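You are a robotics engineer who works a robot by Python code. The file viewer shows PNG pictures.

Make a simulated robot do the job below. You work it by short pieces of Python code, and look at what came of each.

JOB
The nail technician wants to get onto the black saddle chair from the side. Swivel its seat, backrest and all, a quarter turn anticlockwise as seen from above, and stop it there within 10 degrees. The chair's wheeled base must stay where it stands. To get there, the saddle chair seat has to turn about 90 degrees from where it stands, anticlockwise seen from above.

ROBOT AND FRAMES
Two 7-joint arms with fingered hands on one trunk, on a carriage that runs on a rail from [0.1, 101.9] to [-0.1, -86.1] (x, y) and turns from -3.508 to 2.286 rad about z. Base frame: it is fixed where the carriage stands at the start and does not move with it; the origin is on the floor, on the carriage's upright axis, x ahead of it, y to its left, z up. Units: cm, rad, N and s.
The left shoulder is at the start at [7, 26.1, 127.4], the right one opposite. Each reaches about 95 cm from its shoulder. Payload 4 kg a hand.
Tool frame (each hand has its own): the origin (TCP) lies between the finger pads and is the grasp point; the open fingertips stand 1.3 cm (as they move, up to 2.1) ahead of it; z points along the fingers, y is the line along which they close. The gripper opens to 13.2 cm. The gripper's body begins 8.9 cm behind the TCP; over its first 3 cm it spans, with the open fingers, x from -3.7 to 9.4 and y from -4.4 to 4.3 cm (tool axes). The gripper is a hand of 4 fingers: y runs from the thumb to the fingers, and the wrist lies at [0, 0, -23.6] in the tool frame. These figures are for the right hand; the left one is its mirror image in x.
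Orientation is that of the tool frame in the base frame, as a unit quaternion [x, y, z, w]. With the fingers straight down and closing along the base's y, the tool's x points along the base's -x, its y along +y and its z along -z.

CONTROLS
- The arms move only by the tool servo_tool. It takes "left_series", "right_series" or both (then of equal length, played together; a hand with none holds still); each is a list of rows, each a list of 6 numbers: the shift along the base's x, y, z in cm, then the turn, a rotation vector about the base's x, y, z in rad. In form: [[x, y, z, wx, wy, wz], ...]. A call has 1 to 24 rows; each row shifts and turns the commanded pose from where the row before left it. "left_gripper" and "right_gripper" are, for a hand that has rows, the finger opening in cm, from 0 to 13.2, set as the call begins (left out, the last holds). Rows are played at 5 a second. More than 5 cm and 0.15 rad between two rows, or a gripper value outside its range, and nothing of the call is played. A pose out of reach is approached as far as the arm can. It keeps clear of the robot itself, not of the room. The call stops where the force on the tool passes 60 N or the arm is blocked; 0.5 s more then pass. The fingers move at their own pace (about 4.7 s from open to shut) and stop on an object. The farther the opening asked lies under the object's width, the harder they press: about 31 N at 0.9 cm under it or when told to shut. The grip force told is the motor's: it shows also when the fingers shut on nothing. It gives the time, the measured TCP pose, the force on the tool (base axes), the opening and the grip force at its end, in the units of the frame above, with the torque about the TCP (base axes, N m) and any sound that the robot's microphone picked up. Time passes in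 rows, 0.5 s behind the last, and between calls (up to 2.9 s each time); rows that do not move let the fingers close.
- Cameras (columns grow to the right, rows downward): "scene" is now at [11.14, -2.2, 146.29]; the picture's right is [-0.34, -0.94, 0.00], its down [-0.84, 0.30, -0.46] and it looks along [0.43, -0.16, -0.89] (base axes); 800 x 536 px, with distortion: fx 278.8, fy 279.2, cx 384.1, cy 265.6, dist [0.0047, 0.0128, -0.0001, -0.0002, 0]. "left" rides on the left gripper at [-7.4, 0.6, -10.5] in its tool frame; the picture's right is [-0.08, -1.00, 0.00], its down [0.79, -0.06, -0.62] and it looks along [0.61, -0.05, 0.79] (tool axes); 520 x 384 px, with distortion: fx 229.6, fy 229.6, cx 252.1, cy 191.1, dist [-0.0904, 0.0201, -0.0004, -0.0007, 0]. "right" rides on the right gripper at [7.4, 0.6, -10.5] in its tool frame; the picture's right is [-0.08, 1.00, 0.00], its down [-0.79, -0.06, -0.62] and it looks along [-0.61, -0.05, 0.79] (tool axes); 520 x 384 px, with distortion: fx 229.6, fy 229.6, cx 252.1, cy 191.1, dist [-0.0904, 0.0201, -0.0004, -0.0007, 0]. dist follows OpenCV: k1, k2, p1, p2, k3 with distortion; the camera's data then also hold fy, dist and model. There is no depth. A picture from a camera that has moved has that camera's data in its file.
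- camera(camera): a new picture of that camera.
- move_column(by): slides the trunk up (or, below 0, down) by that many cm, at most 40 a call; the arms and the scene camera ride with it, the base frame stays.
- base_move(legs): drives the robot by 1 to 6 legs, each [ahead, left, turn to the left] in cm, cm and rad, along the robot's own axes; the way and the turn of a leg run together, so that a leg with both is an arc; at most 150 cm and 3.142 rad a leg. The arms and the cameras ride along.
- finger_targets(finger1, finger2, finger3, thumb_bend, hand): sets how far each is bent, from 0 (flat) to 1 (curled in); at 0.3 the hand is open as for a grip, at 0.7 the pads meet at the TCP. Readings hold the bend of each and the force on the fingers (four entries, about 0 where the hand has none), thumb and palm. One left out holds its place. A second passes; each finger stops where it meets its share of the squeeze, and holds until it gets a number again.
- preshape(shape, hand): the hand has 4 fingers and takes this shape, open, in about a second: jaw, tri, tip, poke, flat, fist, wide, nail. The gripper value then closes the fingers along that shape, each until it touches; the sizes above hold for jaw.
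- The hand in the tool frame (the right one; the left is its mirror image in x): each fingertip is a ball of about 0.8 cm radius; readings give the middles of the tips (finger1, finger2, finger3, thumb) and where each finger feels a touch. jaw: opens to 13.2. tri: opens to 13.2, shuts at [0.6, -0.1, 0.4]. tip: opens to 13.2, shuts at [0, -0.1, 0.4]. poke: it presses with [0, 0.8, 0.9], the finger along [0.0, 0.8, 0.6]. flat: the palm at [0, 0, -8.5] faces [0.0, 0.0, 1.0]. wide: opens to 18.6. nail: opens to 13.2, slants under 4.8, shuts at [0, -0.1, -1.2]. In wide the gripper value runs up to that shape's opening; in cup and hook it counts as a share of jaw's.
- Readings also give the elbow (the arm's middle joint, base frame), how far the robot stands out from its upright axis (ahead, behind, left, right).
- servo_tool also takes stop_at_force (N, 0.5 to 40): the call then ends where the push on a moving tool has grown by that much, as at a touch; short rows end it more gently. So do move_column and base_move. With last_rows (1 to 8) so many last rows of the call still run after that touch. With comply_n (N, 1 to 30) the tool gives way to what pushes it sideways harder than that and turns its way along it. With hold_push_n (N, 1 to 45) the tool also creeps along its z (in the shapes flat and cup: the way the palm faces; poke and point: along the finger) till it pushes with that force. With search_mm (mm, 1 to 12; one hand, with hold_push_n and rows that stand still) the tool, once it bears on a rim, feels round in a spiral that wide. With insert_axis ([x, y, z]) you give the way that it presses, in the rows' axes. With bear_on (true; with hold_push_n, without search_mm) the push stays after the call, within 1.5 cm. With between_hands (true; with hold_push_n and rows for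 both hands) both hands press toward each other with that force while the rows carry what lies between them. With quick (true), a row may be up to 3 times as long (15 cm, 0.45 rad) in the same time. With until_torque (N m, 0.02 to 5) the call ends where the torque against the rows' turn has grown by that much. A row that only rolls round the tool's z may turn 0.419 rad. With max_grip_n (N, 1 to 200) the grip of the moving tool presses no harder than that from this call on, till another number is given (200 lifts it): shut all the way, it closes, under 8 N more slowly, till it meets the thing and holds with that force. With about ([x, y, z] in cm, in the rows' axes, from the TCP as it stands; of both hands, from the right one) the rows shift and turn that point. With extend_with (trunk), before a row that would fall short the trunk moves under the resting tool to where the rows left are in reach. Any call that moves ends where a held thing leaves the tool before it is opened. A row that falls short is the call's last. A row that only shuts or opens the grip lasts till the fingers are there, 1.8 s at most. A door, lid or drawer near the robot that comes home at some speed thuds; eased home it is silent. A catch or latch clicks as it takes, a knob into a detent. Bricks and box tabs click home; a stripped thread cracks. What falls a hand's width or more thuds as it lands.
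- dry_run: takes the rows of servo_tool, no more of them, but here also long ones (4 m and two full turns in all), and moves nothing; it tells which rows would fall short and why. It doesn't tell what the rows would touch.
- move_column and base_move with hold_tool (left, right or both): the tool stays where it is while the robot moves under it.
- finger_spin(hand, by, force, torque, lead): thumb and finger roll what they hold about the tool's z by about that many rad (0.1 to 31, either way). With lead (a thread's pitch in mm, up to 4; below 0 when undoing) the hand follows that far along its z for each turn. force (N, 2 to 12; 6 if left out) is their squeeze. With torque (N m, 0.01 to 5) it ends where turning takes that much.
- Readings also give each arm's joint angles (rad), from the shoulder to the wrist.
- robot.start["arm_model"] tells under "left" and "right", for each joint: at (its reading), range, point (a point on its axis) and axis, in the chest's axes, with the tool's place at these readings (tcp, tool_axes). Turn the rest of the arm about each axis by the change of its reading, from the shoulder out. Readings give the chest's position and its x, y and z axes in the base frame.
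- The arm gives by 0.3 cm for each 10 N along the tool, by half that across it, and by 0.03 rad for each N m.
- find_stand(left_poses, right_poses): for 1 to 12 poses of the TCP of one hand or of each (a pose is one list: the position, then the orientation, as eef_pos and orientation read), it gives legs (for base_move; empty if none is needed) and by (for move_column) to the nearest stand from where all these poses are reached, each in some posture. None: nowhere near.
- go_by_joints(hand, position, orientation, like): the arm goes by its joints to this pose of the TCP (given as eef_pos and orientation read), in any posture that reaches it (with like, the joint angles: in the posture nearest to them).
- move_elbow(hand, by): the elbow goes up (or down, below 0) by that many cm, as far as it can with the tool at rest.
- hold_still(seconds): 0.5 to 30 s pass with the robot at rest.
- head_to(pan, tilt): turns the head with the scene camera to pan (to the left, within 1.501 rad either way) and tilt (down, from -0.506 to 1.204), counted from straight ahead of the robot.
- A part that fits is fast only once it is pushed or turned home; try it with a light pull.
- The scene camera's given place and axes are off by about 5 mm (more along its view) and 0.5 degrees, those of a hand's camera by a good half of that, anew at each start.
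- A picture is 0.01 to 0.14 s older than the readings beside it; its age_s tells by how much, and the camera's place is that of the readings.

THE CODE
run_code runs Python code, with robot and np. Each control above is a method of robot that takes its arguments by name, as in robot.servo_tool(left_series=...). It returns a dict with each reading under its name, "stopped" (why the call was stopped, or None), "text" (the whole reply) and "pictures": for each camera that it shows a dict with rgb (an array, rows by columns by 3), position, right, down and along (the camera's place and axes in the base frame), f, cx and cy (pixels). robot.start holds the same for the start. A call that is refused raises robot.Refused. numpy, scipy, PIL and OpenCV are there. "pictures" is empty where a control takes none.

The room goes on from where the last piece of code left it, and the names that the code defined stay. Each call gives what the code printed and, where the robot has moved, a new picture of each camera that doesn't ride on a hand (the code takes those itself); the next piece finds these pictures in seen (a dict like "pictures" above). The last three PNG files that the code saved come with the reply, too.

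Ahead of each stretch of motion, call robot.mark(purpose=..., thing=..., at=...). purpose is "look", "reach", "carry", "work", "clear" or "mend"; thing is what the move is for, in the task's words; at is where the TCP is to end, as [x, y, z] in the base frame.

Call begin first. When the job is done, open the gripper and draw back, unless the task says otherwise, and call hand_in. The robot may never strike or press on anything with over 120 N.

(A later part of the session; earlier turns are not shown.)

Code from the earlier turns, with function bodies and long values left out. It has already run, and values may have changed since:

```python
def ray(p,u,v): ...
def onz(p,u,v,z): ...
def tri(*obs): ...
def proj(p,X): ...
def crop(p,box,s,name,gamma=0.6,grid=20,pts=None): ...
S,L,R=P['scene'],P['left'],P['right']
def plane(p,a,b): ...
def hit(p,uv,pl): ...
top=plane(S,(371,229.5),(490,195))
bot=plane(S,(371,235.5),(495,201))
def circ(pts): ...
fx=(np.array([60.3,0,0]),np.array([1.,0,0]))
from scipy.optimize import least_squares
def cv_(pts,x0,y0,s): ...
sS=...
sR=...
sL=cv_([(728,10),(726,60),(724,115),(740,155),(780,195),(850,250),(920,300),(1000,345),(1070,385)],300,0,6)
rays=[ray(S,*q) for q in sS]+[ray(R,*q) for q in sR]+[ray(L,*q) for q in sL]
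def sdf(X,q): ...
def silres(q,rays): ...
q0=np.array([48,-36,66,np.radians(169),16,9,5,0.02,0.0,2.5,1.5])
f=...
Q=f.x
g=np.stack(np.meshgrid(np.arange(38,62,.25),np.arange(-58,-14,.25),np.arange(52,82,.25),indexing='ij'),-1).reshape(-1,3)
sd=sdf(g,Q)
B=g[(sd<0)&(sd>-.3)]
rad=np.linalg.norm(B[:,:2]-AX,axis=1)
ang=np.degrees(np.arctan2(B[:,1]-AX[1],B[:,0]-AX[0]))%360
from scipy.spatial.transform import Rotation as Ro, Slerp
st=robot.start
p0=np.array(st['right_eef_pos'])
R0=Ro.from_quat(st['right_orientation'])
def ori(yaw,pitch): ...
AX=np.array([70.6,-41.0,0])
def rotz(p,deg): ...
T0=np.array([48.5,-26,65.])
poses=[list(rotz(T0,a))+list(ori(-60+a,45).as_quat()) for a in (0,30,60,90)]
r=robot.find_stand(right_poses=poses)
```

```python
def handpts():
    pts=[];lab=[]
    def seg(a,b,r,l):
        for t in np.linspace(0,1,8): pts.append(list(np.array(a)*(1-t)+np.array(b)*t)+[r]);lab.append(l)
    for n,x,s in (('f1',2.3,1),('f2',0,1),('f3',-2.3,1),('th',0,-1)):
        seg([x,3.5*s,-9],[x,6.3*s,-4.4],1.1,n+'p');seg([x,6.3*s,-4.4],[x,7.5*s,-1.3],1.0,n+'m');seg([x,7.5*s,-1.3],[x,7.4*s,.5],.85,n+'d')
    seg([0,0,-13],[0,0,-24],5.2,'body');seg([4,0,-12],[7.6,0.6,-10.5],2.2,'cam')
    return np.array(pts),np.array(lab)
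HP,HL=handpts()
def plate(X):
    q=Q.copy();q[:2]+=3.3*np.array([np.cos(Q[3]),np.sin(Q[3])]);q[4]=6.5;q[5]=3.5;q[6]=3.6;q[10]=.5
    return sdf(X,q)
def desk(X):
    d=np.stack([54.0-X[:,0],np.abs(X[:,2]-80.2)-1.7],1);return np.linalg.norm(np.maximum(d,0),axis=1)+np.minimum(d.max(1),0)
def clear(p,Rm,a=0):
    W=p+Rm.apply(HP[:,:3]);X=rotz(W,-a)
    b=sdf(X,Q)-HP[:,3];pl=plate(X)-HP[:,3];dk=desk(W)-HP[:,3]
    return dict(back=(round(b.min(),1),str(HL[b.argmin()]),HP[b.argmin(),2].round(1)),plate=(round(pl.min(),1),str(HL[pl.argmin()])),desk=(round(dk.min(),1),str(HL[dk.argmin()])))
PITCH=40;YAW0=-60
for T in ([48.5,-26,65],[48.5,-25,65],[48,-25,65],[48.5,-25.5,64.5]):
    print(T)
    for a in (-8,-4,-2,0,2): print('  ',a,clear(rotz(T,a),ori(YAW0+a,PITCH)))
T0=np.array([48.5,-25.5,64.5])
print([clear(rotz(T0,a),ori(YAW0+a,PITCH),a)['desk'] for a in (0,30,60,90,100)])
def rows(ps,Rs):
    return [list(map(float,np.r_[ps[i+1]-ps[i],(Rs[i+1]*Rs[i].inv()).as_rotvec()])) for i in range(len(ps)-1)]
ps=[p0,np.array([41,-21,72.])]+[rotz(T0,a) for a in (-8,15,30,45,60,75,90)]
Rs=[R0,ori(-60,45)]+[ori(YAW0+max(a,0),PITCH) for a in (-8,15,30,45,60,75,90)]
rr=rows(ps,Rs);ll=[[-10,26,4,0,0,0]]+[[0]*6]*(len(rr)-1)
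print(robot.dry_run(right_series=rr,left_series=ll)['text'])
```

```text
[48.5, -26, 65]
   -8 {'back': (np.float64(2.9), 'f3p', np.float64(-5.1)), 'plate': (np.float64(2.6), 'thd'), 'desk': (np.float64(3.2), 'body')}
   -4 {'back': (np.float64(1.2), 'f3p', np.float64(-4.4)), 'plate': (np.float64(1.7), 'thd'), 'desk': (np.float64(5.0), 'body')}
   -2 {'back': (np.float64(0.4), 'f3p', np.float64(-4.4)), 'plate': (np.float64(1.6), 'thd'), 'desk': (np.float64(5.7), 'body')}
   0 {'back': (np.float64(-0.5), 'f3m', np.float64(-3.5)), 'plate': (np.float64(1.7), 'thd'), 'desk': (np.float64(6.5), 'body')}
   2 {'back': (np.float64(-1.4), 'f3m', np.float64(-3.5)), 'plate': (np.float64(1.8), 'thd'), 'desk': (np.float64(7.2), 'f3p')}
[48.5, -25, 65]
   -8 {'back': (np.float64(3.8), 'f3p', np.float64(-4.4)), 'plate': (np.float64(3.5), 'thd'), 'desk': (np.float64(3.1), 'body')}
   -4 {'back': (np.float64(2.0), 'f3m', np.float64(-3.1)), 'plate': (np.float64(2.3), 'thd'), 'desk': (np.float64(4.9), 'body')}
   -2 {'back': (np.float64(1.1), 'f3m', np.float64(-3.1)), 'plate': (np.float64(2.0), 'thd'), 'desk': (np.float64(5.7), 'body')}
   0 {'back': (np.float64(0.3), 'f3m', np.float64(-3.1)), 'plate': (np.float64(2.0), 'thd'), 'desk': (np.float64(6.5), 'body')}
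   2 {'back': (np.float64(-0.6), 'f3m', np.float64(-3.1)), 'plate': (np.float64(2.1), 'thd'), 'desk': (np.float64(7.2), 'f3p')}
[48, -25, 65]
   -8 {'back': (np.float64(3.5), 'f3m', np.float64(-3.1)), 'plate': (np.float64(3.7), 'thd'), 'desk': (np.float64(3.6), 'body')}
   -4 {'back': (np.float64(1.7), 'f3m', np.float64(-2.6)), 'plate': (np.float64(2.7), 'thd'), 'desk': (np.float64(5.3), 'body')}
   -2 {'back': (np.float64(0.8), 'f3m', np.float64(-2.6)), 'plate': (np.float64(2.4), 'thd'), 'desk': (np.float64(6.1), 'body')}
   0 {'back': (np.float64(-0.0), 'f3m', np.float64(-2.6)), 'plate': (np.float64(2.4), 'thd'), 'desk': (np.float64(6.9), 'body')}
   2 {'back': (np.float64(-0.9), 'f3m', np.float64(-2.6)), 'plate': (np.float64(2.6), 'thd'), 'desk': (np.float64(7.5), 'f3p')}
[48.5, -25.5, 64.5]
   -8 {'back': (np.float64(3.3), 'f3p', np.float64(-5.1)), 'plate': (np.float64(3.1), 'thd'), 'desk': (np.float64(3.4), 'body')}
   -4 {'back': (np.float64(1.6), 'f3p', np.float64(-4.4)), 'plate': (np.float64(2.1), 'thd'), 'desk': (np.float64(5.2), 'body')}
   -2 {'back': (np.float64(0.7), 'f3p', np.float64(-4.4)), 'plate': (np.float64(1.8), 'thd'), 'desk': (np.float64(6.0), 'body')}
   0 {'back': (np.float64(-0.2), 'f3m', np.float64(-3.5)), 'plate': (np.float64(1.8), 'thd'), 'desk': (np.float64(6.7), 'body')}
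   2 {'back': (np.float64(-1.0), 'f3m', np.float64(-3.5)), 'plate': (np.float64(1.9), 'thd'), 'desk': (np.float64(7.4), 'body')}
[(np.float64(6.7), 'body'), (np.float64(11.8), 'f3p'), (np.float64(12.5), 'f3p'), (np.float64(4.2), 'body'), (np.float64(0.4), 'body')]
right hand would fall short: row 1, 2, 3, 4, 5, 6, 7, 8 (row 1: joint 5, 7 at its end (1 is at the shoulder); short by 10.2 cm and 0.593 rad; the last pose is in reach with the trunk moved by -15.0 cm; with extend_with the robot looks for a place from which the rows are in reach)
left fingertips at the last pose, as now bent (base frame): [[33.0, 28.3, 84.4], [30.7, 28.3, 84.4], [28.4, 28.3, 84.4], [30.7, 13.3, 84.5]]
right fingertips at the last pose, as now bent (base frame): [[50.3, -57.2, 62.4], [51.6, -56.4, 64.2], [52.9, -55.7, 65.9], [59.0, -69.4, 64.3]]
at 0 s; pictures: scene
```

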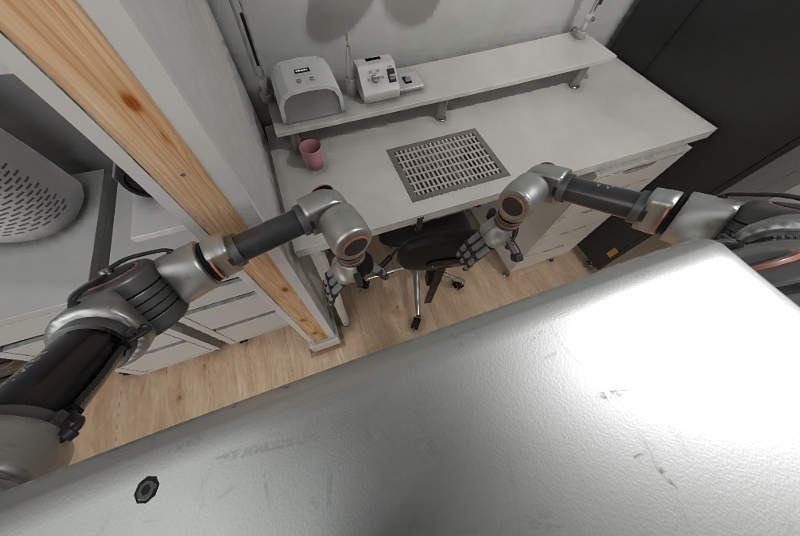

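```python
AM=robot.start['arm_model']
def rod(a,t):
    K=np.array([[0,-a[2],a[1]],[a[2],0,-a[0]],[-a[1],a[0],0]]);return np.eye(3)+np.sin(t)*K+(1-np.cos(t))*K@K
def fk(h,q):
    m=AM[h];Rm=np.eye(3);t=np.zeros(3);J=[];pts=[]
    for i in range(7):
        a=np.array(m['axis'][i]);a=a/np.linalg.norm(a);pt=np.array(m['point'][i])
        J.append(Rm@a);pts.append(Rm@pt+t)
        Ri=rod(a,q[i]-m['at'][i]);t=t+Rm@(pt-Ri@pt);Rm=Rm@Ri
    p=Rm@np.array(m['tcp'])+t;Rt=Rm@np.array(m['tool_axes']).T
    Jm=np.array([np.r_[np.cross(a,p-c)/30,a] for a,c in zip(J,pts)]).T
    return p,Rt,Jm,pts
def track(h,q,ps,Rs,chest,n=6):
    lim=np.array(AM[h]['range']);mid=lim.mean(1);hw=(lim[:,1]-lim[:,0])/2;q=np.array(q,float);out=[]
    for i in range(len(ps)-1):
        sl=Slerp([0,1],Ro.concatenate([Rs[i],Rs[i+1]]))
        for t in np.linspace(0,1,n+1)[1:]:
            pt=ps[i]*(1-t)+ps[i+1]*t-chest;Rt=sl(t).as_matrix()
            for it in range(8):
                p,Rm,J,pts=fk(h,q);e=np.r_[(pt-p)/30,Ro.from_matrix(Rt@Rm.T).as_rotvec()]
                Jp=J.T@np.linalg.inv(J@J.T+1e-3*np.eye(6));dq=Jp@e
                if it<4: dq+=(np.eye(7)-Jp@J)@(-0.15*((q-mid)/hw)**7)
                q=np.clip(q+dq,lim[:,0]+.03,lim[:,1]-.03)
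        out.append((q.copy(),np.linalg.norm(e[:3])*30,np.linalg.norm(e[3:]),pts[3]+chest))
    return out
pl0=np.array(st['left_eef_pos']);RL0=Ro.from_quat(st['left_orientation'])
def show(o):
    for q,ep,er,el in o: print('   ',q.round(2),round(ep,1),round(er,2),el.round(0))
flip=Ro.from_euler('z',np.pi)
angs=(-8,0,30,60,90)
for name,h,ch,fl in [('R fingers','right',[0,0,112],0),('R thumb','right',[0,0,112],1),('L fingers','left',[0,-50,112],0),('L fingers','left',[0,-60,127],0),('L thumb','left',[0,-50,112],1)]:
    ch=np.array(ch,float)
    ps=[(p0 if h=='right' else pl0)+ch-[0,0,127.4],(p0 if h=='right' else pl0)]+[rotz(T0,a) for a in angs]
    Rs=[R0,R0]+[ori(YAW0+max(a,0),PITCH)*(flip if fl else Ro.identity()) for a in angs]
    print(name,ch);show(track(h,AM[h]['at'],ps,Rs,ch))
```

```text
R fingers [  0.   0. 112.]
    [ 0.43  1.38 -0.64  1.97 -1.81  1.46  2.08] 0.0 0.0 [ 13. -62. 105.]
    [ 0.57  0.45 -1.09  1.9  -2.83  1.98  2.97] 10.3 0.78 [ 27. -40.  83.]
    [ 0.49  0.53 -1.04  2.01 -2.83  1.98  2.97] 10.9 0.79 [ 24. -43.  83.]
    [-0.08  0.98 -0.56  2.29 -2.83  1.42  2.97] 11.0 0.45 [  8. -56.  90.]
    [-0.6   1.02  0.16  1.74 -2.3   0.32  1.77] 0.0 0.0 [ -1. -58.  95.]
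    [ 1.37  1.14 -2.4   0.91 -2.68 -0.74  2.66] 0.0 0.0 [ 24. -59. 106.]
R thumb [  0.   0. 112.]
    [ 0.43  1.38 -0.64  1.97 -1.81  1.46  2.08] 0.0 0.0 [ 13. -62. 105.]
    [ 1.27  0.28 -2.03  1.57 -2.4   1.78  1.01] 0.0 0.0 [ 42. -34. 100.]
    [ 1.36  0.28 -2.21  1.66 -2.3   1.7   1.16] 0.0 0.0 [ 42. -34. 103.]
    [ 1.48  0.66 -2.54  2.15 -2.83  1.53  1.05] 1.7 0.1 [ 37. -48. 107.]
    [ 0.78  1.49 -1.58  1.99 -2.83  0.51  0.18] 6.8 0.52 [ 11. -63. 108.]
    [ 1.35  1.16 -2.33  0.92 -2.75 -0.72 -0.46] 0.0 0.0 [ 23. -59. 106.]
L fingers [  0. -50. 112.]
    [ 1.22  1.47 -1.41  1.96 -1.67  1.41 -1.09] 0.0 0.0 [ 13.  13. 110.]
    [ 0.36  1.08 -1.04  1.57 -1.    0.46 -2.97] 0.0 0.05 [16.  8. 94.]
    [ 0.12  0.98 -0.69  1.64 -1.37  0.57 -2.78] 0.0 0.0 [12.  6. 90.]
    [-0.22  0.48 -0.37  2.11 -2.82  0.83 -1.54] 0.0 0.0 [ 2. -8. 79.]
    [-0.6  -0.37  0.01  1.98 -2.83  0.53 -2.34] 10.9 0.23 [-10. -37.  82.]
    [-0.18 -0.37  0.3   1.64 -2.47 -0.33 -2.97] 45.1 0.73 [  4. -36.  77.]
L fingers [  0. -60. 127.]
    [ 0.95  1.43 -1.51  1.57 -1.67  1.01 -1.41] 0.0 0.0 [ 14.   3. 122.]
    [ 0.12  0.58 -0.24  0.82 -1.33  1.02 -2.97] 0.0 0.55 [ 14. -14.  96.]
    [ 0.    0.48 -0.02  0.97 -1.57  1.07 -2.97] 0.0 0.47 [ 10. -17.  94.]
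    [-0.3   0.43 -0.27  1.5  -2.04  0.33 -2.48] 0.0 0.0 [ -0. -19.  94.]
    [-0.36 -0.37  0.24  1.52 -2.83  0.24 -2.4 ] 7.5 0.12 [ -3. -47.  93.]
    [ 0.09 -0.37  0.1   0.74 -1.98 -0.83 -2.95] 23.3 0.36 [ 13. -47.  92.]
L thumb [  0. -50. 112.]
    [ 1.22  1.47 -1.41  1.96 -1.67  1.41 -1.09] 0.0 0.0 [ 13.  13. 110.]
    [ 0.59  1.14 -1.41  1.62 -0.67  0.32 -0.11] 0.0 0.0 [18.  9. 97.]
    [ 0.59  1.14 -1.45  1.7  -0.76  0.22 -0.02] 0.0 0.0 [18.  9. 97.]
    [ 0.74  0.83 -1.94  2.07 -0.51 -0.94  0.07] 0.0 0.0 [25.  2. 91.]
    [ 0.49  0.21 -1.64  1.77 -0.4  -1.58  0.07] 0.0 0.0 [ 24. -19.  79.]
    [ 0.58 -0.37 -1.45  0.83 -0.29 -1.63  0.34] 3.8 0.05 [ 26. -40.  84.]
at 0 s; pictures: none, as the robot has not moved
```

```python
HPR=HP.copy();HP=HPR*np.array([-1,1,1,1])   # left hand from here on
def oL(yaw,pitch=PITCH): return ori(yaw,pitch)*flip
for T in ([48.5,-25.5,64.5],[49,-26,64.5],[49.5,-25.5,64.5]):
    print(T,[clear(rotz(T,a),oL(-60))  for a in (-6,0)])
PRE=np.array([44.5,-15.5,70.5])
print('pre',clear(PRE,oL(-60)))
G0=np.array([48.7,-36.5,64.5])+12.3*np.array([np.cos(np.radians(77)),np.sin(np.radians(77)),0])
o=track('left',AM['left']['at'],[pl0,PRE],[RL0,oL(-60)],np.array([0,0,127.4]),n=15);show(o)
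for cy,cz in ((-45,127.4),(-50,127.4),(-40,117)):
    ch=np.array([0,cy,cz])
    ps=[PRE+ch-[0,0,127.4],PRE,T0,rotz(T0,20),rotz(G0,43),rotz(G0,70),rotz(G0,90),rotz(G0,98)]
    Rs=[oL(-60)]*5+[oL(-33),oL(-13),oL(-5)]
    print(ch);show(track('left',o[-1][0],ps,Rs,ch))
def path(ps,Rs,ns,ease=True):
    P_=[ps[0]];R_=[Rs[0]]
    for i,n in enumerate(ns):
        sl=Slerp([0,1],Ro.concatenate([Rs[i],Rs[i+1]]))
        for t in np.linspace(0,1,n+1)[1:]:
            P_.append(ps[i]*(1-t)+ps[i+1]*t);R_.append(sl(t))
    return P_,R_
P_,R_=path([pl0,PRE],[RL0,oL(-60)],[18])
for p,r_ in zip(P_[::2],R_[::2]): print(p.round(1),clear(p,r_),(p+r_.apply(HP[:,:3])).max(0).round(1))
ll=rows(P_,R_);print(np.linalg.norm(ll[0][3:]))
rr=[[-6/18,0,4/18,0,0,0]]*18
print(robot.dry_run(left_series=ll,right_series=rr)['text'])
print('post',onz(S,340,343,0),onz(S,311,351,0),onz(R,401,63,7),onz(R,461,66,7))
print('black cabinet',onz(S,578,248,0),onz(S,598,268,0),onz(S,650,238,0))
```

```text
[48.5, -25.5, 64.5] [{'back': (np.float64(3.1), 'f3d', np.float64(0.5)), 'plate': (np.float64(0.0), 'f3d'), 'desk': (np.float64(5.2), 'body')}, {'back': (np.float64(0.4), 'thm', np.float64(-2.2)), 'plate': (np.float64(0.9), 'f3d'), 'desk': (np.float64(6.7), 'body')}]
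[49, -26, 64.5] [{'back': (np.float64(2.6), 'f3d', np.float64(0.5)), 'plate': (np.float64(-0.7), 'f3d'), 'desk': (np.float64(4.8), 'body')}, {'back': (np.float64(0.3), 'thm', np.float64(-3.1)), 'plate': (np.float64(0.3), 'f3d'), 'desk': (np.float64(6.3), 'body')}]
[49.5, -25.5, 64.5] [{'back': (np.float64(2.1), 'f3d', np.float64(0.5)), 'plate': (np.float64(-0.4), 'f3d'), 'desk': (np.float64(4.3), 'body')}, {'back': (np.float64(1.0), 'thm', np.float64(-3.1)), 'plate': (np.float64(-0.1), 'f3d'), 'desk': (np.float64(5.8), 'body')}]
pre {'back': (np.float64(8.9), 'thd', np.float64(0.5)), 'plate': (np.float64(10.4), 'f3d'), 'desk': (np.float64(6.6), 'thp')}
    [ 0.31  0.15 -1.01  1.36 -2.61  0.56  1.33] 0.0 0.0 [20. 29. 92.]
[  0.  -45.  127.4]
    [ 0.01  0.95 -0.81  1.43 -0.89  0.48 -0.24] 0.0 0.0 [  9.  10. 104.]
    [ 0.19  0.69 -0.97  1.21 -1.    0.41 -0.18] 0.0 0.0 [15.  3. 98.]
    [ 0.24  0.66 -1.17  1.33 -1.16  0.19  0.05] 0.0 0.0 [16.  2. 97.]
    [ 0.51  0.55 -1.57  1.28 -1.25 -0.02  0.39] 0.0 0.0 [23. -2. 98.]
    [ 0.58  0.19 -1.85  1.21 -0.54 -0.72  0.18] 0.0 0.0 [ 27. -15.  96.]
    [ 0.49 -0.2  -1.66  0.71 -0.5  -0.83  0.23] 0.0 0.0 [ 24. -29.  96.]
    [ 0.53 -0.37 -1.77  0.29 -0.39 -0.76  0.4 ] 10.2 0.11 [ 23. -35.  98.]
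[  0.  -50.  127.4]
    [-0.03  0.98 -0.74  1.36 -0.8   0.58 -0.35] 0.0 0.0 [  9.   6. 105.]
    [ 0.16  0.73 -0.9   1.17 -0.92  0.5  -0.29] 0.0 0.0 [14. -1. 99.]
    [ 0.15  0.71 -1.04  1.33 -1.05  0.28 -0.12] 0.0 0.0 [13. -2. 98.]
    [ 0.33  0.62 -1.3   1.31 -1.18  0.13  0.14] 0.0 0.0 [18. -5. 97.]
    [ 0.56  0.31 -1.81  1.29 -0.59 -0.69  0.18] 0.0 0.0 [ 26. -15.  96.]
    [ 0.48 -0.04 -1.62  0.92 -0.51 -0.86  0.19] 0.0 0.0 [ 24. -29.  94.]
    [ 0.5  -0.23 -1.59  0.62 -0.5  -0.86  0.28] 0.0 0.0 [ 24. -36.  96.]
[  0 -40 117]
    [ 0.21  1.15 -0.98  1.78 -1.17  0.34  0.28] 0.0 0.0 [ 12.  19. 100.]
    [ 0.43  0.86 -1.19  1.57 -1.5   0.3   0.6 ] 0.0 0.0 [19. 13. 94.]
    [ 0.38  0.73 -1.11  1.7  -2.17  0.42  1.22] 0.0 0.0 [19.  9. 90.]
    [ 0.31  0.5  -0.97  1.66 -2.36  0.58  1.26] 0.0 0.0 [19.  2. 85.]
    [-0.1  -0.21 -0.43  1.63 -2.83  0.77  1.33] 6.4 0.36 [  6. -23.  81.]
    [-0.23 -0.37  0.24  1.61 -2.83  0.42  0.49] 34.1 0.29 [  2. -27.  82.]
    [-0.16 -0.37  0.38  1.9  -2.83  0.38  0.03] 53.5 0.87 [  5. -26.  82.]
[40.6 -5.3 80.9] {'back': (np.float64(16.2), 'thd', np.float64(0.5)), 'plate': (np.float64(18.2), 'thd'), 'desk': (np.float64(8.9), 'cam')} [ 48.2   2.2 104.9]
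[41.1 -6.4 79.7] {'back': (np.float64(14.1), 'thd', np.float64(0.5)), 'plate': (np.float64(16.7), 'thd'), 'desk': (np.float64(7.1), 'cam')} [ 48.8   1.5 103.6]
[41.5 -7.5 78.6] {'back': (np.float64(12.4), 'thd', np.float64(0.5)), 'plate': (np.float64(15.7), 'thd'), 'desk': (np.float64(5.5), 'cam')} [ 48.8   0.3 101.9]
[41.9 -8.7 77.4] {'back': (np.float64(11.0), 'thd', np.float64(0.5)), 'plate': (np.float64(15.0), 'thd'), 'desk': (np.float64(4.5), 'cam')} [ 48.2  -0.5 100. ]
[42.4 -9.8 76.3] {'back': (np.float64(10.0), 'thd', np.float64(0.5)), 'plate': (np.float64(14.8), 'thd'), 'desk': (np.float64(4.8), 'cam')} [48.2  0.6 97.9]
[ 42.8 -10.9  75.1] {'back': (np.float64(9.4), 'thd', np.float64(0.5)), 'plate': (np.float64(15.0), 'thd'), 'desk': (np.float64(3.6), 'thm')} [49.4  1.6 95.6]
[ 43.2 -12.1  74. ] {'back': (np.float64(9.0), 'thd', np.float64(0.5)), 'plate': (np.float64(15.6), 'thd'), 'desk': (np.float64(3.1), 'thm')} [50.4  2.2 93.1]
[ 43.6 -13.2  72.8] {'back': (np.float64(8.9), 'thd', np.float64(0.5)), 'plate': (np.float64(16.0), 'f3d'), 'desk': (np.float64(3.7), 'thm')} [51.   2.2 90.7]
[ 44.1 -14.4  71.7] {'back': (np.float64(8.9), 'thd', np.float64(0.5)), 'plate': (np.float64(13.1), 'f3d'), 'desk': (np.float64(4.9), 'thm')} [51.2  1.7 88.2]
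[ 44.5 -15.5  70.5] {'back': (np.float64(8.9), 'thd', np.float64(0.5)), 'plate': (np.float64(10.4), 'f3d'), 'desk': (np.float64(6.6), 'thp')} [51.1  0.4 85.9]
0.12227734994565499
every row is in reach
left fingertips at the last pose, as now bent (base frame): [[37.6, -18.1, 68.4], [38.3, -19.4, 70.1], [39.0, -20.7, 71.9], [51.3, -11.8, 70.2]]
right fingertips at the last pose, as now bent (base frame): [[31.6, -35.7, 80.2], [33.9, -35.7, 80.2], [36.2, -35.7, 80.2], [33.9, -50.6, 80.3]]
post [47.9108073   8.81965016  0.        ] [49.0381523  23.79388784  0.        ] [46.5165806   4.55432988  7.        ] [48.10785654 25.59802128  7.        ]
black cabinet [  54.1077214 -142.8335388    0.       ] [  38.87567021 -144.97821279    0.        ] [  45.40360186 -187.91441879    0.        ]
at 0 s; pictures: scene
```

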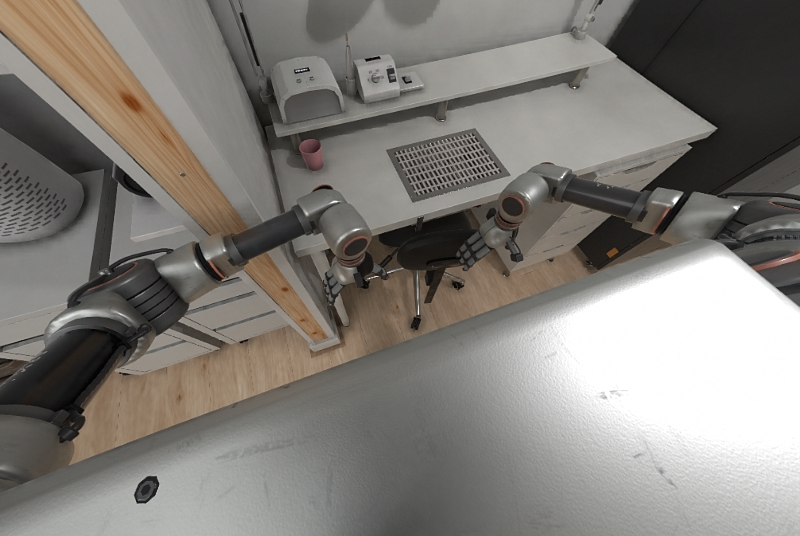

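```python
def brief(r,keys=('stopped','time_s','left_eef_pos','left_orientation','left_wrist_force','left_moment','left_grip_width','left_finger forces','left_joint angles','left_elbow','right_eef_pos','robot x, y, heading','chest position')):
    for k in keys: print(k,r.get(k))
robot.mark(purpose='clear',thing='saddle chair backrest',at=[33,-43.2,82])
r=robot.servo_tool(right_series=[[-7*w,0,5.3*w,0,0,0] for w in (.2,.3,.3,.2)])
print(r['stopped'],r['right_eef_pos'])
robot.mark(purpose='reach',thing='saddle chair backrest',at=[40.6,-5.3,80.9])
r=robot.base_move(legs=[[0,-54,0]],hold_tool='left')
print(r['text'])
```

```text
None [32.73, -43.09, 82.11]
time_s: 12.6
left_eef_pos: [40.63, -5.72, 80.95]
left_orientation: [0.0, 1.0, 0.0, 0.0]
left_wrist_force: [0.1, 0.9, -0.4]
left_moment: [-0.03, 0.01, -0.04]
left_grip_width: 13.19
left_finger_force: 0.0
left_shape: jaw
left_bend: [0.3, 0.3, 0.3, 0.3]
left_finger forces: [0.0, 0.0, 0.0, 0.0, 0.0, 0.0]
left_fingertips: [[-2.28, 7.43, 0.54], [-0.02, 7.34, 0.52], [2.32, 7.38, 0.47], [-0.02, -7.59, 0.34]]
left_joint angles: [0.848, 1.375, -1.386, 1.691, -1.785, 1.068, -1.213]
left_elbow: [15.06, 7.65, 121.28]
right_eef_pos: [32.82, -97.69, 82.06]
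right_orientation: [0.001, 1.0, 0.001, 0.0]
right_wrist_force: [0.2, 0.1, 0.5]
right_moment: [0.0, -0.04, 0.01]
right_grip_width: 13.19
right_finger_force: 0.1
right_shape: jaw
right_bend: [0.3, 0.3, 0.3, 0.3]
right_finger forces: [0.1, 0.0, 0.1, 0.0, 0.0, 0.0]
right_fingertips: [[2.22, 7.4, 0.47], [-0.12, 7.35, 0.5], [-2.28, 7.39, 0.54], [-0.04, -7.52, 0.41]]
right_joint angles: [0.133, 1.429, -0.695, 2.019, -1.97, 1.145, 2.168]
right_elbow: [10.57, -117.16, 120.41]
trunk travel left (down, up): [-75.1, 18.9]
robot x, y, heading: [0.05, -54.71, 0.001]
stands out: [50.7, 21.9, 177.6, 70.1]
chest position: [0.01, -54.64, 127.34]
chest axes: [[1.0, 0.0, 0.0], [0.0, 1.0, 0.0005], [0.0, -0.0005, 1.0]]
head pan, tilt: [-0.344, 1.093]
at 13 s; pictures: scene
```

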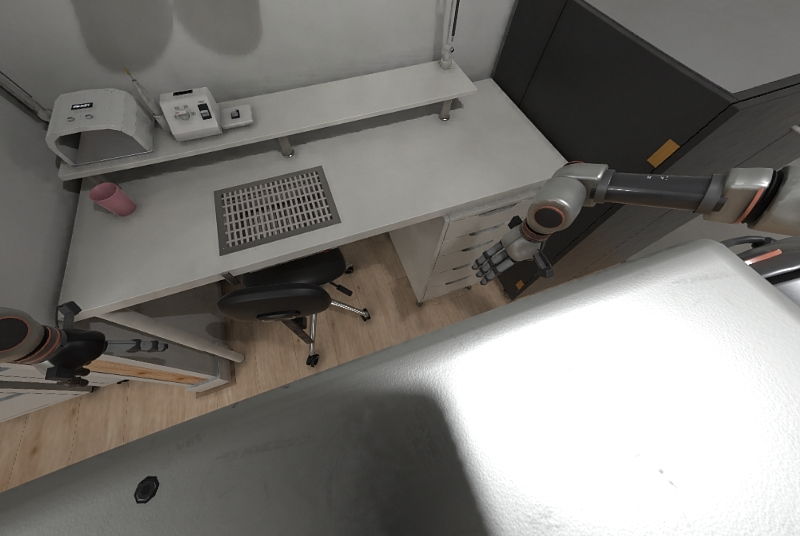

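```python
S2=seen['scene'];print({k:v for k,v in S2.items() if k!='rgb'})
crop(S2,(205,235,385,375),7,'s.png',gamma=0.55)
R2=robot.camera(camera='right')['pictures']['right']
crop(R2,(0,0,520,384),2,'r.png',gamma=0.6)
```

```text
{'position': array([ 11.15, -56.87, 146.29]), 'right': array([-3.374e-01, -9.414e-01, -4.000e-04]), 'down': array([-0.8357,  0.2997, -0.4602]), 'along': array([ 0.4334, -0.1549, -0.8878]), 'f': 278.8, 'cx': 384.1, 'cy': 265.6, 'fy': 279.2, 'dist': array([ 0.0047,  0.0128, -0.0001, -0.0002,  0.    ]), 'model': 'radial', 'age_s': 0.022}
at 13 s; pictures: s.png, r.png
```

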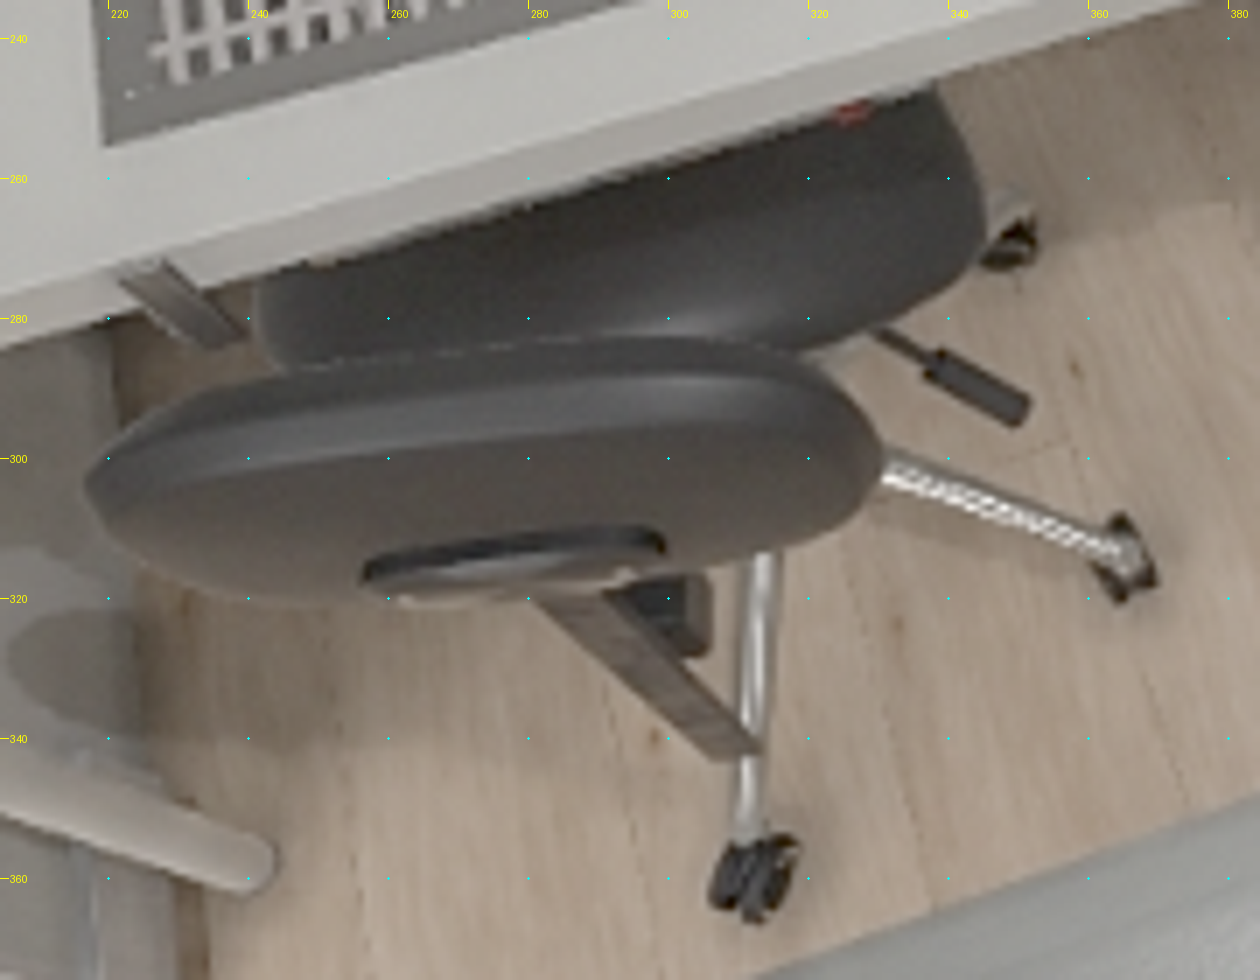

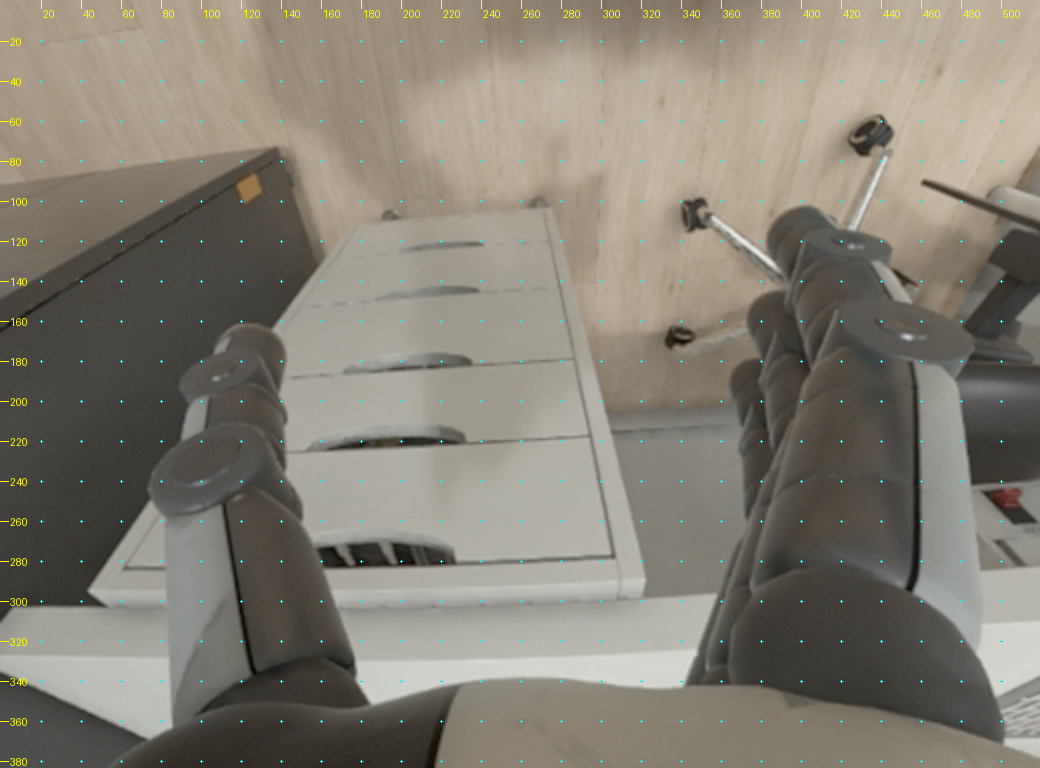

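```python
print('near',tri((S,418,316),(S2,311.3,354),(R,288,63),(L,343.5,38.5),(R2,443,75)))
print('right',tri((S,462.5,281),(S2,366,313.7),(R,198,103),(R2,351,107)))
print('far right',tri((S2,349,264),(R2,339,175)),onz(S2,349,264,9))
print('knot',tri((S,396.8,306.3),(S2,298,339.5),(R,303,91)))
print('screwL',tri((S,432.3,265.8),(R,370,152),(S2,262.2,320.2)))
print('screwR',tri((R,289,141.5),(S2,293.7,316.6)))
print('bar',tri((S,427.2,302.2),(S2,309.8,342.7),(R,283.5,77.5),(R2,461,91)))
print('switch',tri((S,478,205.5),(R,184,272),(S2,326,250.5),(R2,503,247)))
print('hook',tri((S,418,230.7),(S2,236,283.5)),tri((S,420,216),(S2,224,272)))
pts=[onz(S,364,279.5,9)[:2],[45,-32.8],[54.8,-62.6],onz(S2,349,264,9)[:2]]
print(circ(pts),circ(pts[1:]))
sS2=cv_([(84,485),(110,448),(160,410),(220,382),(300,366),(400,353),(520,343),(640,335),(720,338),(800,355),(850,395),(884,455),(870,500),(830,530),(750,552),(100,530),(140,570),(200,595),(280,606),(350,604)],205,235,7)
rays2=rays+[ray(S2,*q) for q in sS2]
f=least_squares(lambda q:np.r_[silres(q,rays2),(q[6]-5)*.05,(q[10]-1.5)*.2,(q[8])*.5],Q,diff_step=1e-3,x_scale=[1,1,1,.05,1,1,1,.01,.05,.3,.5])
Q=f.x;print(Q.round(3).tolist(),np.degrees(Q[3]),np.abs(f.fun).max(),f.fun.std())
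sd=sdf(g,Q);B=g[(sd<0)&(sd>-.3)];print(B.min(0),B.max(0))
```

```text
near (array([ 44.7, -32.5,  10.3]), [0.26, 0.24, 0.45, 1.11, 1.09])
right (array([ 54.7, -62.7,   8.9]), [0.41, 0.63, 0.34, 0.73])
far right (array([ 85.6, -62.6,   8. ]), [0.64, 0.64]) [ 85.70491206 -62.7821663    9.        ]
knot (array([ 56.2, -25.8,   0.7]), [0.14, 0.6, 0.7])
screwL (array([ 45.1, -30.9,  65.9]), [0.05, 0.36, 0.39])
screwR (array([ 45.6, -38.8,  60.6]), [0.01, 0.01])
bar (array([ 45.7, -35.6,  24.5]), [0.34, 0.55, 0.33, 0.55])
switch (array([ 59.9, -54.4,  69.3]), [0.12, 0.22, 0.28, 0.27])
hook (array([ 54.2, -28.7,  74.9]), [0.33, 0.33]) (array([ 54.7, -28.7,  81.5]), [0.23, 0.23])
(array([ 70.81827419, -40.29173228]), np.float64(27.162764355946024)) (array([ 70.38051973, -40.96479553]), np.float64(26.661482846635845))
[48.801, -36.351, 66.735, 2.916, 15.644, 10.283, 5.866, 0.0, 0.051, 2.583, 3.149] 167.09755381137154 0.5631028421356281 0.1853315155563777
[ 43.25 -51.5   56.5 ] [ 54.5  -21.25  76.75]
at 13 s; pictures: none, as the robot has not moved
```

```python
AX=np.array([70.6,-40.7,0]);YAW0=-65
def plate(X):
    q=Q.copy();q[:2]+=3.6*np.array([np.cos(Q[3]),np.sin(Q[3])]);q[4]=6.3;q[5]=3.2;q[6]=3.0;q[10]=.5
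    return sdf(X,q)
for T in ([48.5,-25,65],[49,-24.5,65],[49,-24,65],[49.5,-24,65]):
    print(T,clear(np.array(T,float),oL(YAW0)))
PRE=np.array([45,-15.5,70.0])
pl=np.array(r['left_eef_pos']);Rl=Ro.from_quat(r['left_orientation'])
n=20;tt=np.linspace(0,1,n+1);w=np.minimum(np.minimum(np.arange(1,n+1),np.arange(n,0,-1))/3,1);tt=np.r_[0,np.cumsum(w)/w.sum()]
sl=Slerp([0,1],Ro.concatenate([Rl,oL(YAW0)]))
P_=[pl+(PRE-pl)*np.array([t**3,t,t]) for t in tt];R_=[sl(min(t,1)) for t in tt]
print(min(clear(p,q)['desk'][0] for p,q in zip(P_,R_)),min(clear(p,q)['back'][0] for p,q in zip(P_,R_)))
ll=rows(P_,R_);d=robot.dry_run(left_series=ll);print(d['text'])
if 'every row is in reach' in d['text']:
    robot.mark(purpose='reach',thing='saddle chair backrest',at=PRE.tolist())
    r=robot.servo_tool(left_series=ll);brief(r)
    L2=robot.camera(camera='left')['pictures']['left'];crop(L2,(0,0,520,384),2,'l.png',gamma=0.6)
```

```text
[48.5, -25, 65] {'back': (np.float64(0.4), 'thd', np.float64(0.5)), 'plate': (np.float64(1.6), 'f3d'), 'desk': (np.float64(5.8), 'body')}
[49, -24.5, 65] {'back': (np.float64(1.1), 'thd', np.float64(0.5)), 'plate': (np.float64(1.2), 'f3d'), 'desk': (np.float64(5.3), 'body')}
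[49, -24, 65] {'back': (np.float64(1.4), 'thd', np.float64(0.5)), 'plate': (np.float64(1.3), 'f3d'), 'desk': (np.float64(5.3), 'body')}
[49.5, -24, 65] {'back': (np.float64(1.8), 'thd', np.float64(0.5)), 'plate': (np.float64(0.9), 'f3d'), 'desk': (np.float64(4.9), 'body')}
4.4 7.6
every row is in reach
left fingertips at the last pose, as now bent (base frame): [[37.9, -17.6, 67.9], [38.5, -19.0, 69.6], [39.2, -20.3, 71.4], [52.1, -12.5, 69.7]]
stopped None
time_s 17.1
left_eef_pos [45.12, -15.51, 70.0]
left_orientation [0.766, -0.485, 0.356, 0.226]
left_wrist_force [0.5, 0.0, 0.1]
left_moment [0.01, 0.0, 0.01]
left_grip_width 13.2
left_finger forces [0.0, 0.0, 0.0, 0.0, 0.0, 0.0]
left_joint angles [0.271, 1.087, -1.197, 1.244, -0.356, 0.653, -0.682]
left_elbow [13.51, 3.2, 108.6]
right_eef_pos [32.81, -97.66, 82.08]
robot x, y, heading [0.05, -54.7, 0.001]
chest position [0.05, -54.62, 127.45]
at 17 s; pictures: scene, l.png
```

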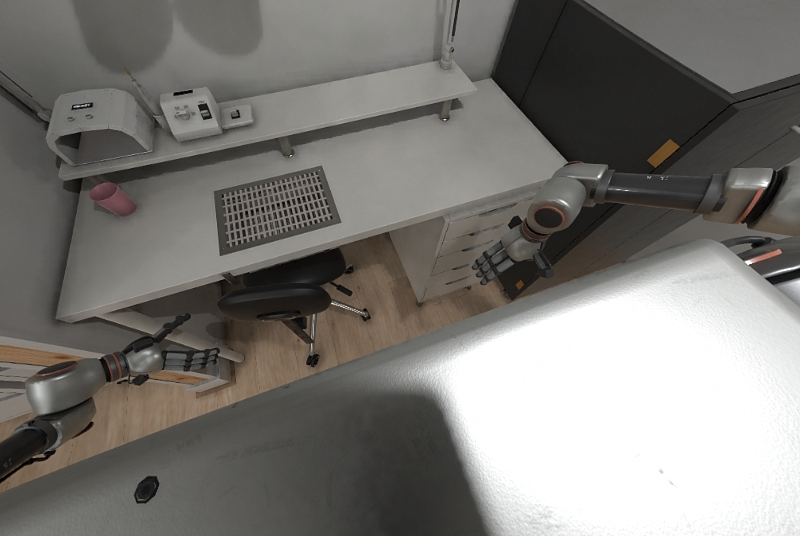

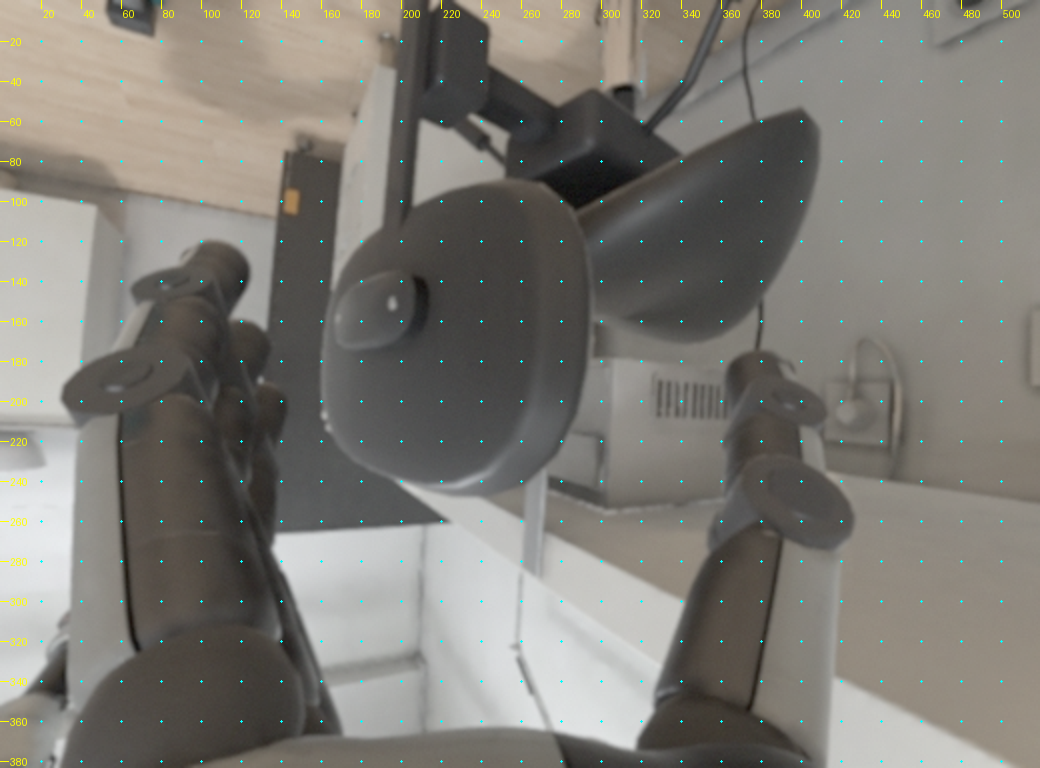

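```python
print('screwL',tri((S,432.3,265.8),(R,370,152),(S2,262.2,320.2),(L2,195.7,151)))
print('screwR',tri((R,289,141.5),(S2,293.7,316.6),(L2,168.3,159)))
o,d=ray(L2,309.5,25);print('column at x=70.6',o+d*(70.6-o[0])/d[0])
print('collector corner',hit(L2,(303,178),fx),hit(L2,(303,253),fx))
print('grille',onz(S2,219.5,255,81.7),onz(S2,341,222,81.7),onz(S,412,202,81.7),onz(S,510,175,81.7))
sL2=[(260,89.5),(272,92),(287,105),(294,130),(296,160),(293,190),(285,215),(272,232),(250,245),(230,247),(200,239),(175,228),(163,212),(160,185),(163,155),(172,130),(190,113),(215,98),(240,91)]
rays3=rays2+[ray(L2,*q) for q in sL2]
f=least_squares(lambda q:np.r_[silres(q,rays3),(q[6]-5)*.05,(q[10]-1.5)*.2,(q[8])*.5],Q+np.array([0,0,0,0,0,0,0,.003,0,0,0]),diff_step=1e-3,x_scale=[1,1,1,.05,1,1,1,.01,.05,.3,.5])
Q=f.x;print(Q.round(3).tolist(),np.degrees(Q[3]),np.abs(f.fun).max(),f.fun.std())
sd=sdf(g,Q);B=g[(sd<0)&(sd>-.3)];print(B.min(0),B.max(0))
for yaw in (-65,-72):
  for T in ([48.5,-25,65],[49,-25.5,65],[49,-26,65],[48.5,-26,65]):
    print(yaw,T,clear(np.array(T,float),oL(yaw)))
crop(L2,(150,0,420,270),4,'l.png',gamma=0.6)
```

```text
screwL (array([ 45.3, -30.9,  65.7]), [0.2, 0.44, 0.3, 0.25])
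screwR (array([ 43.4, -39.7,  65.6]), [0.39, 0.23, 0.24])
column at x=70.6 [ 70.6        -40.87165747  31.6425968 ]
collector corner [ 60.3 -29.1  67.6] [ 60.3 -28.2  77.9]
grille [ 60.39848247 -28.09955218  81.7       ] [ 59.91436967 -61.31991995  81.7       ] [ 59.81289314 -28.41060055  81.7       ] [ 59.39475891 -61.336761    81.7       ]
[48.648, -36.277, 67.108, 2.92, 15.644, 9.998, 5.088, -0.0, 0.004, 2.657, 2.887] 167.30860801545478 0.4847165098571691 0.1974832670273581
[ 43.5  -51.5   57.25] [ 53.75 -21.25  77.  ]
-65 [48.5, -25, 65] {'back': (np.float64(0.7), 'thm', np.float64(-2.6)), 'plate': (np.float64(1.4), 'f3d'), 'desk': (np.float64(5.8), 'body')}
-65 [49, -25.5, 65] {'back': (np.float64(0.5), 'thp', np.float64(-4.4)), 'plate': (np.float64(0.8), 'f3d'), 'desk': (np.float64(5.3), 'body')}
-65 [49, -26, 65] {'back': (np.float64(0.1), 'thp', np.float64(-5.1)), 'plate': (np.float64(0.7), 'f3d'), 'desk': (np.float64(5.3), 'body')}
-65 [48.5, -26, 65] {'back': (np.float64(-0.1), 'thp', np.float64(-4.4)), 'plate': (np.float64(1.2), 'f3d'), 'desk': (np.float64(5.8), 'body')}
-72 [48.5, -25, 65] {'back': (np.float64(0.5), 'thm', np.float64(-3.1)), 'plate': (np.float64(2.1), 'f3d'), 'desk': (np.float64(4.6), 'body')}
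-72 [49, -25.5, 65] {'back': (np.float64(0.4), 'thp', np.float64(-5.1)), 'plate': (np.float64(1.5), 'f3d'), 'desk': (np.float64(4.2), 'body')}
-72 [49, -26, 65] {'back': (np.float64(0.0), 'thp', np.float64(-5.1)), 'plate': (np.float64(1.4), 'f3d'), 'desk': (np.float64(4.2), 'body')}
-72 [48.5, -26, 65] {'back': (np.float64(-0.2), 'thp', np.float64(-4.4)), 'plate': (np.float64(1.9), 'f3d'), 'desk': (np.float64(4.6), 'body')}
at 17 s; pictures: l.png
```

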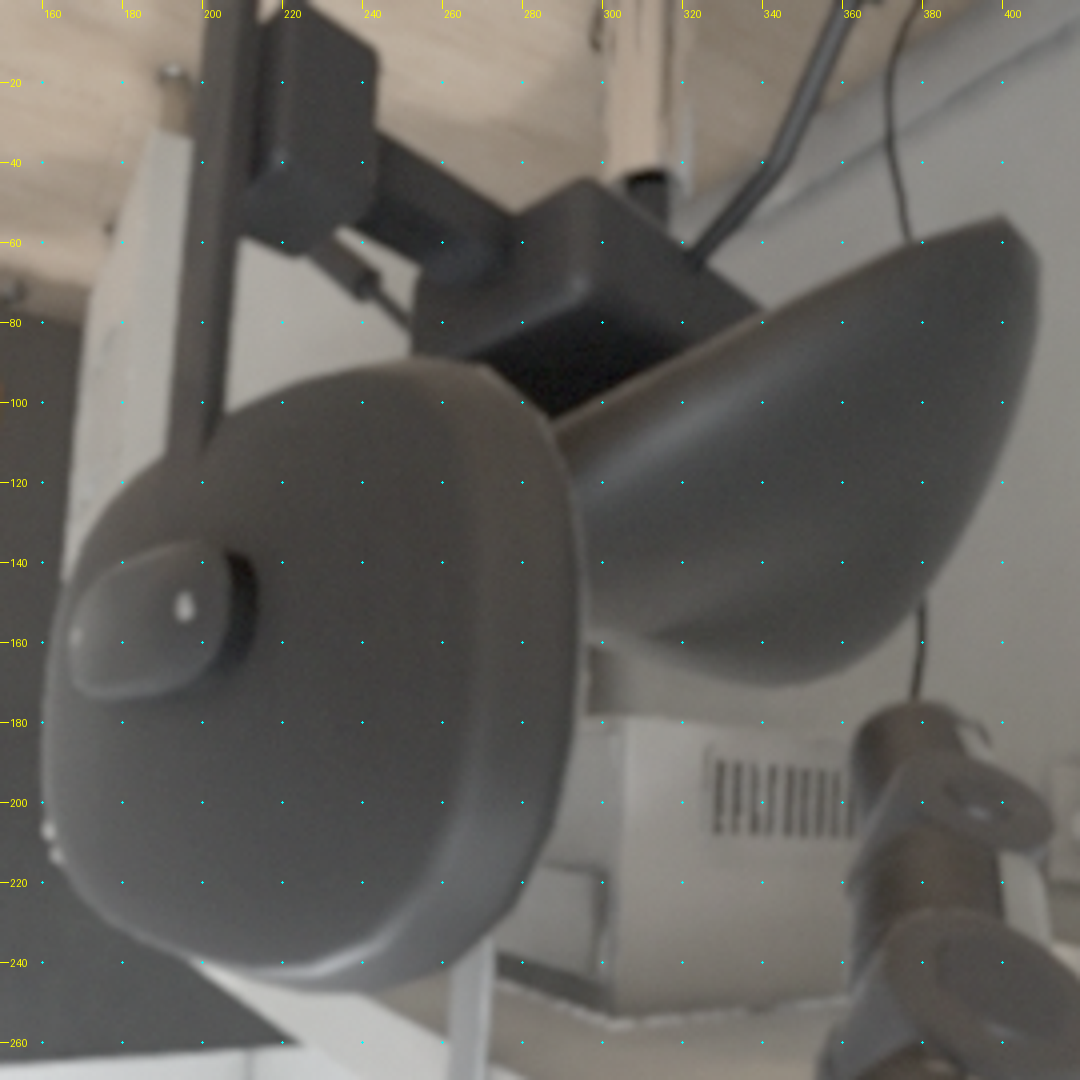

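```python
AX=np.array([70.6,-40.8,0]);TH0=168.0;YAW=-67
er=np.array([np.cos(np.radians(TH0)),np.sin(np.radians(TH0)),0]);eu=np.array([er[1],-er[0],0])
plu=(AX+15.3*eu,eu)
for uv in [(296,160),(269,160)]:
    X=hit(L2,uv,plu);print(X,'radial',(X-AX)@er)
T0=np.array([48.6,-25.0,65.3]);E0=AX+22.4*er+13.7*eu
pl=np.array(r['left_eef_pos']);Rl=Ro.from_quat(r['left_orientation'])
def ease(n,k=3):
    w=np.minimum(np.minimum(np.arange(1,n+1),np.arange(n,0,-1))/k,1);return np.minimum(np.r_[0,np.cumsum(w)/w.sum()],1)
tt=ease(9);C=np.array([50.3,-20.5,66]);sl=Slerp([0,1],Ro.concatenate([Rl,oL(YAW)]))
P_=[(1-t)**2*pl+2*t*(1-t)*C+t*t*T0 for t in tt];R_=[sl(t) for t in tt]
print([ (clear(p,q)['back'][0].item(),clear(p,q)['plate'][0].item(),clear(p,q)['desk'][0].item()) for p,q in zip(P_,R_)])
robot.mark(purpose='reach',thing='saddle chair backrest',at=T0.tolist())
r=robot.servo_tool(left_series=rows(P_,R_));brief(r)
def hookp(a): return T0+rotz(E0,a)-E0
if r['stopped'] is None and np.linalg.norm(r['left_wrist_force'])<8:
    P_=[hookp(a) for a in np.linspace(0,14,15)];R_=[oL(YAW)]*15
    robot.mark(purpose='work',thing='saddle chair seat',at=P_[-1].tolist())
    r=robot.servo_tool(left_series=rows(P_,R_),stop_at_force=15);print(r['text'])
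    L3=robot.camera(camera='left')['pictures']['left'];crop(L3,(0,0,520,384),2,'l.png',gamma=0.6)
    S3=robot.camera(camera='scene')['pictures']['scene'];crop(S3,(205,235,385,375),7,'s.png',gamma=0.55)
```

```text
[ 52.8 -21.4  67. ] radial 21.44451409492627
[ 49.3 -20.6  67.6] radial 25.034360050148795
[(7.6, 9.9, 6.2), (7.1, 9.3, 6.2), (6.2, 8.1, 6.3), (5.1, 6.4, 5.6), (4.2, 4.8, 5.0), (3.3, 3.3, 4.7), (2.6, 2.2, 4.7), (1.8, 1.5, 4.9), (1.1, 1.4, 5.1), (0.7, 1.5, 5.3)]
stopped None
time_s 19.3
left_eef_pos [48.63, -25.12, 65.25]
left_orientation [0.755, -0.499, 0.354, 0.235]
left_wrist_force [0.0, 0.0, -0.4]
left_moment [-0.02, 0.01, 0.01]
left_grip_width 13.2
left_finger forces [0.1, 0.0, 0.0, 0.1, 0.0, 0.0]
left_joint angles [0.377, 0.86, -1.281, 1.112, -0.456, 0.586, -0.62]
left_elbow [17.63, -1.96, 103.04]
right_eef_pos [32.82, -97.65, 82.08]
robot x, y, heading [0.05, -54.7, 0.001]
chest position [0.06, -54.62, 127.45]
time_s: 22.5
left_eef_pos: [44.65, -30.09, 65.22]
left_orientation: [0.755, -0.499, 0.354, 0.235]
left_wrist_force: [0.0, 1.1, -0.2]
left_moment: [-0.03, -0.01, 0.04]
left_grip_width: 13.2
left_finger_force: 0.1
left_shape: jaw
left_bend: [0.3, 0.3, 0.3, 0.27]
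left_finger forces: [0.0, 0.0, 0.0, 0.0, 0.6, 0.1]
left_fingertips: [[-2.28, 7.43, 0.54], [-0.02, 7.34, 0.52], [2.32, 7.38, 0.47], [0.02, -7.45, 0.43]]
left_touch: [-, -, -, [0.42, -5.99, -1.56]]
left_joint angles: [0.293, 0.876, -1.272, 1.302, -0.501, 0.414, -0.593]
left_elbow: [15.39, -1.92, 102.44]
right_eef_pos: [32.82, -97.65, 82.08]
right_orientation: [0.001, 1.0, 0.001, 0.0]
right_wrist_force: [0.2, -0.6, -0.3]
right_moment: [-0.02, 0.04, 0.0]
right_grip_width: 13.19
right_finger_force: 0.1
right_shape: jaw
right_bend: [0.3, 0.3, 0.3, 0.3]
right_finger forces: [0.0, 0.0, 0.1, 0.0, 0.1, 0.0]
right_fingertips: [[2.22, 7.4, 0.47], [-0.12, 7.35, 0.5], [-2.28, 7.39, 0.54], [-0.04, -7.52, 0.41]]
right_joint angles: [0.131, 1.428, -0.695, 2.019, -1.972, 1.143, 2.168]
right_elbow: [10.57, -117.16, 120.41]
left joints allow a turn about the tool's z of: [2.793, -5.061]
trunk travel left (down, up): [-75.1, 18.9]
robot x, y, heading: [0.05, -54.7, 0.001]
stands out: [53.3, 21.9, 177.6, 70.1]
chest position: [0.05, -54.62, 127.45]
chest axes: [[1.0, 0.0, 0.0], [0.0, 1.0, 0.0], [0.0, 0.0, 1.0]]
head pan, tilt: [-0.344, 1.093]
at 23 s; pictures: scene, l.png, s.png
```

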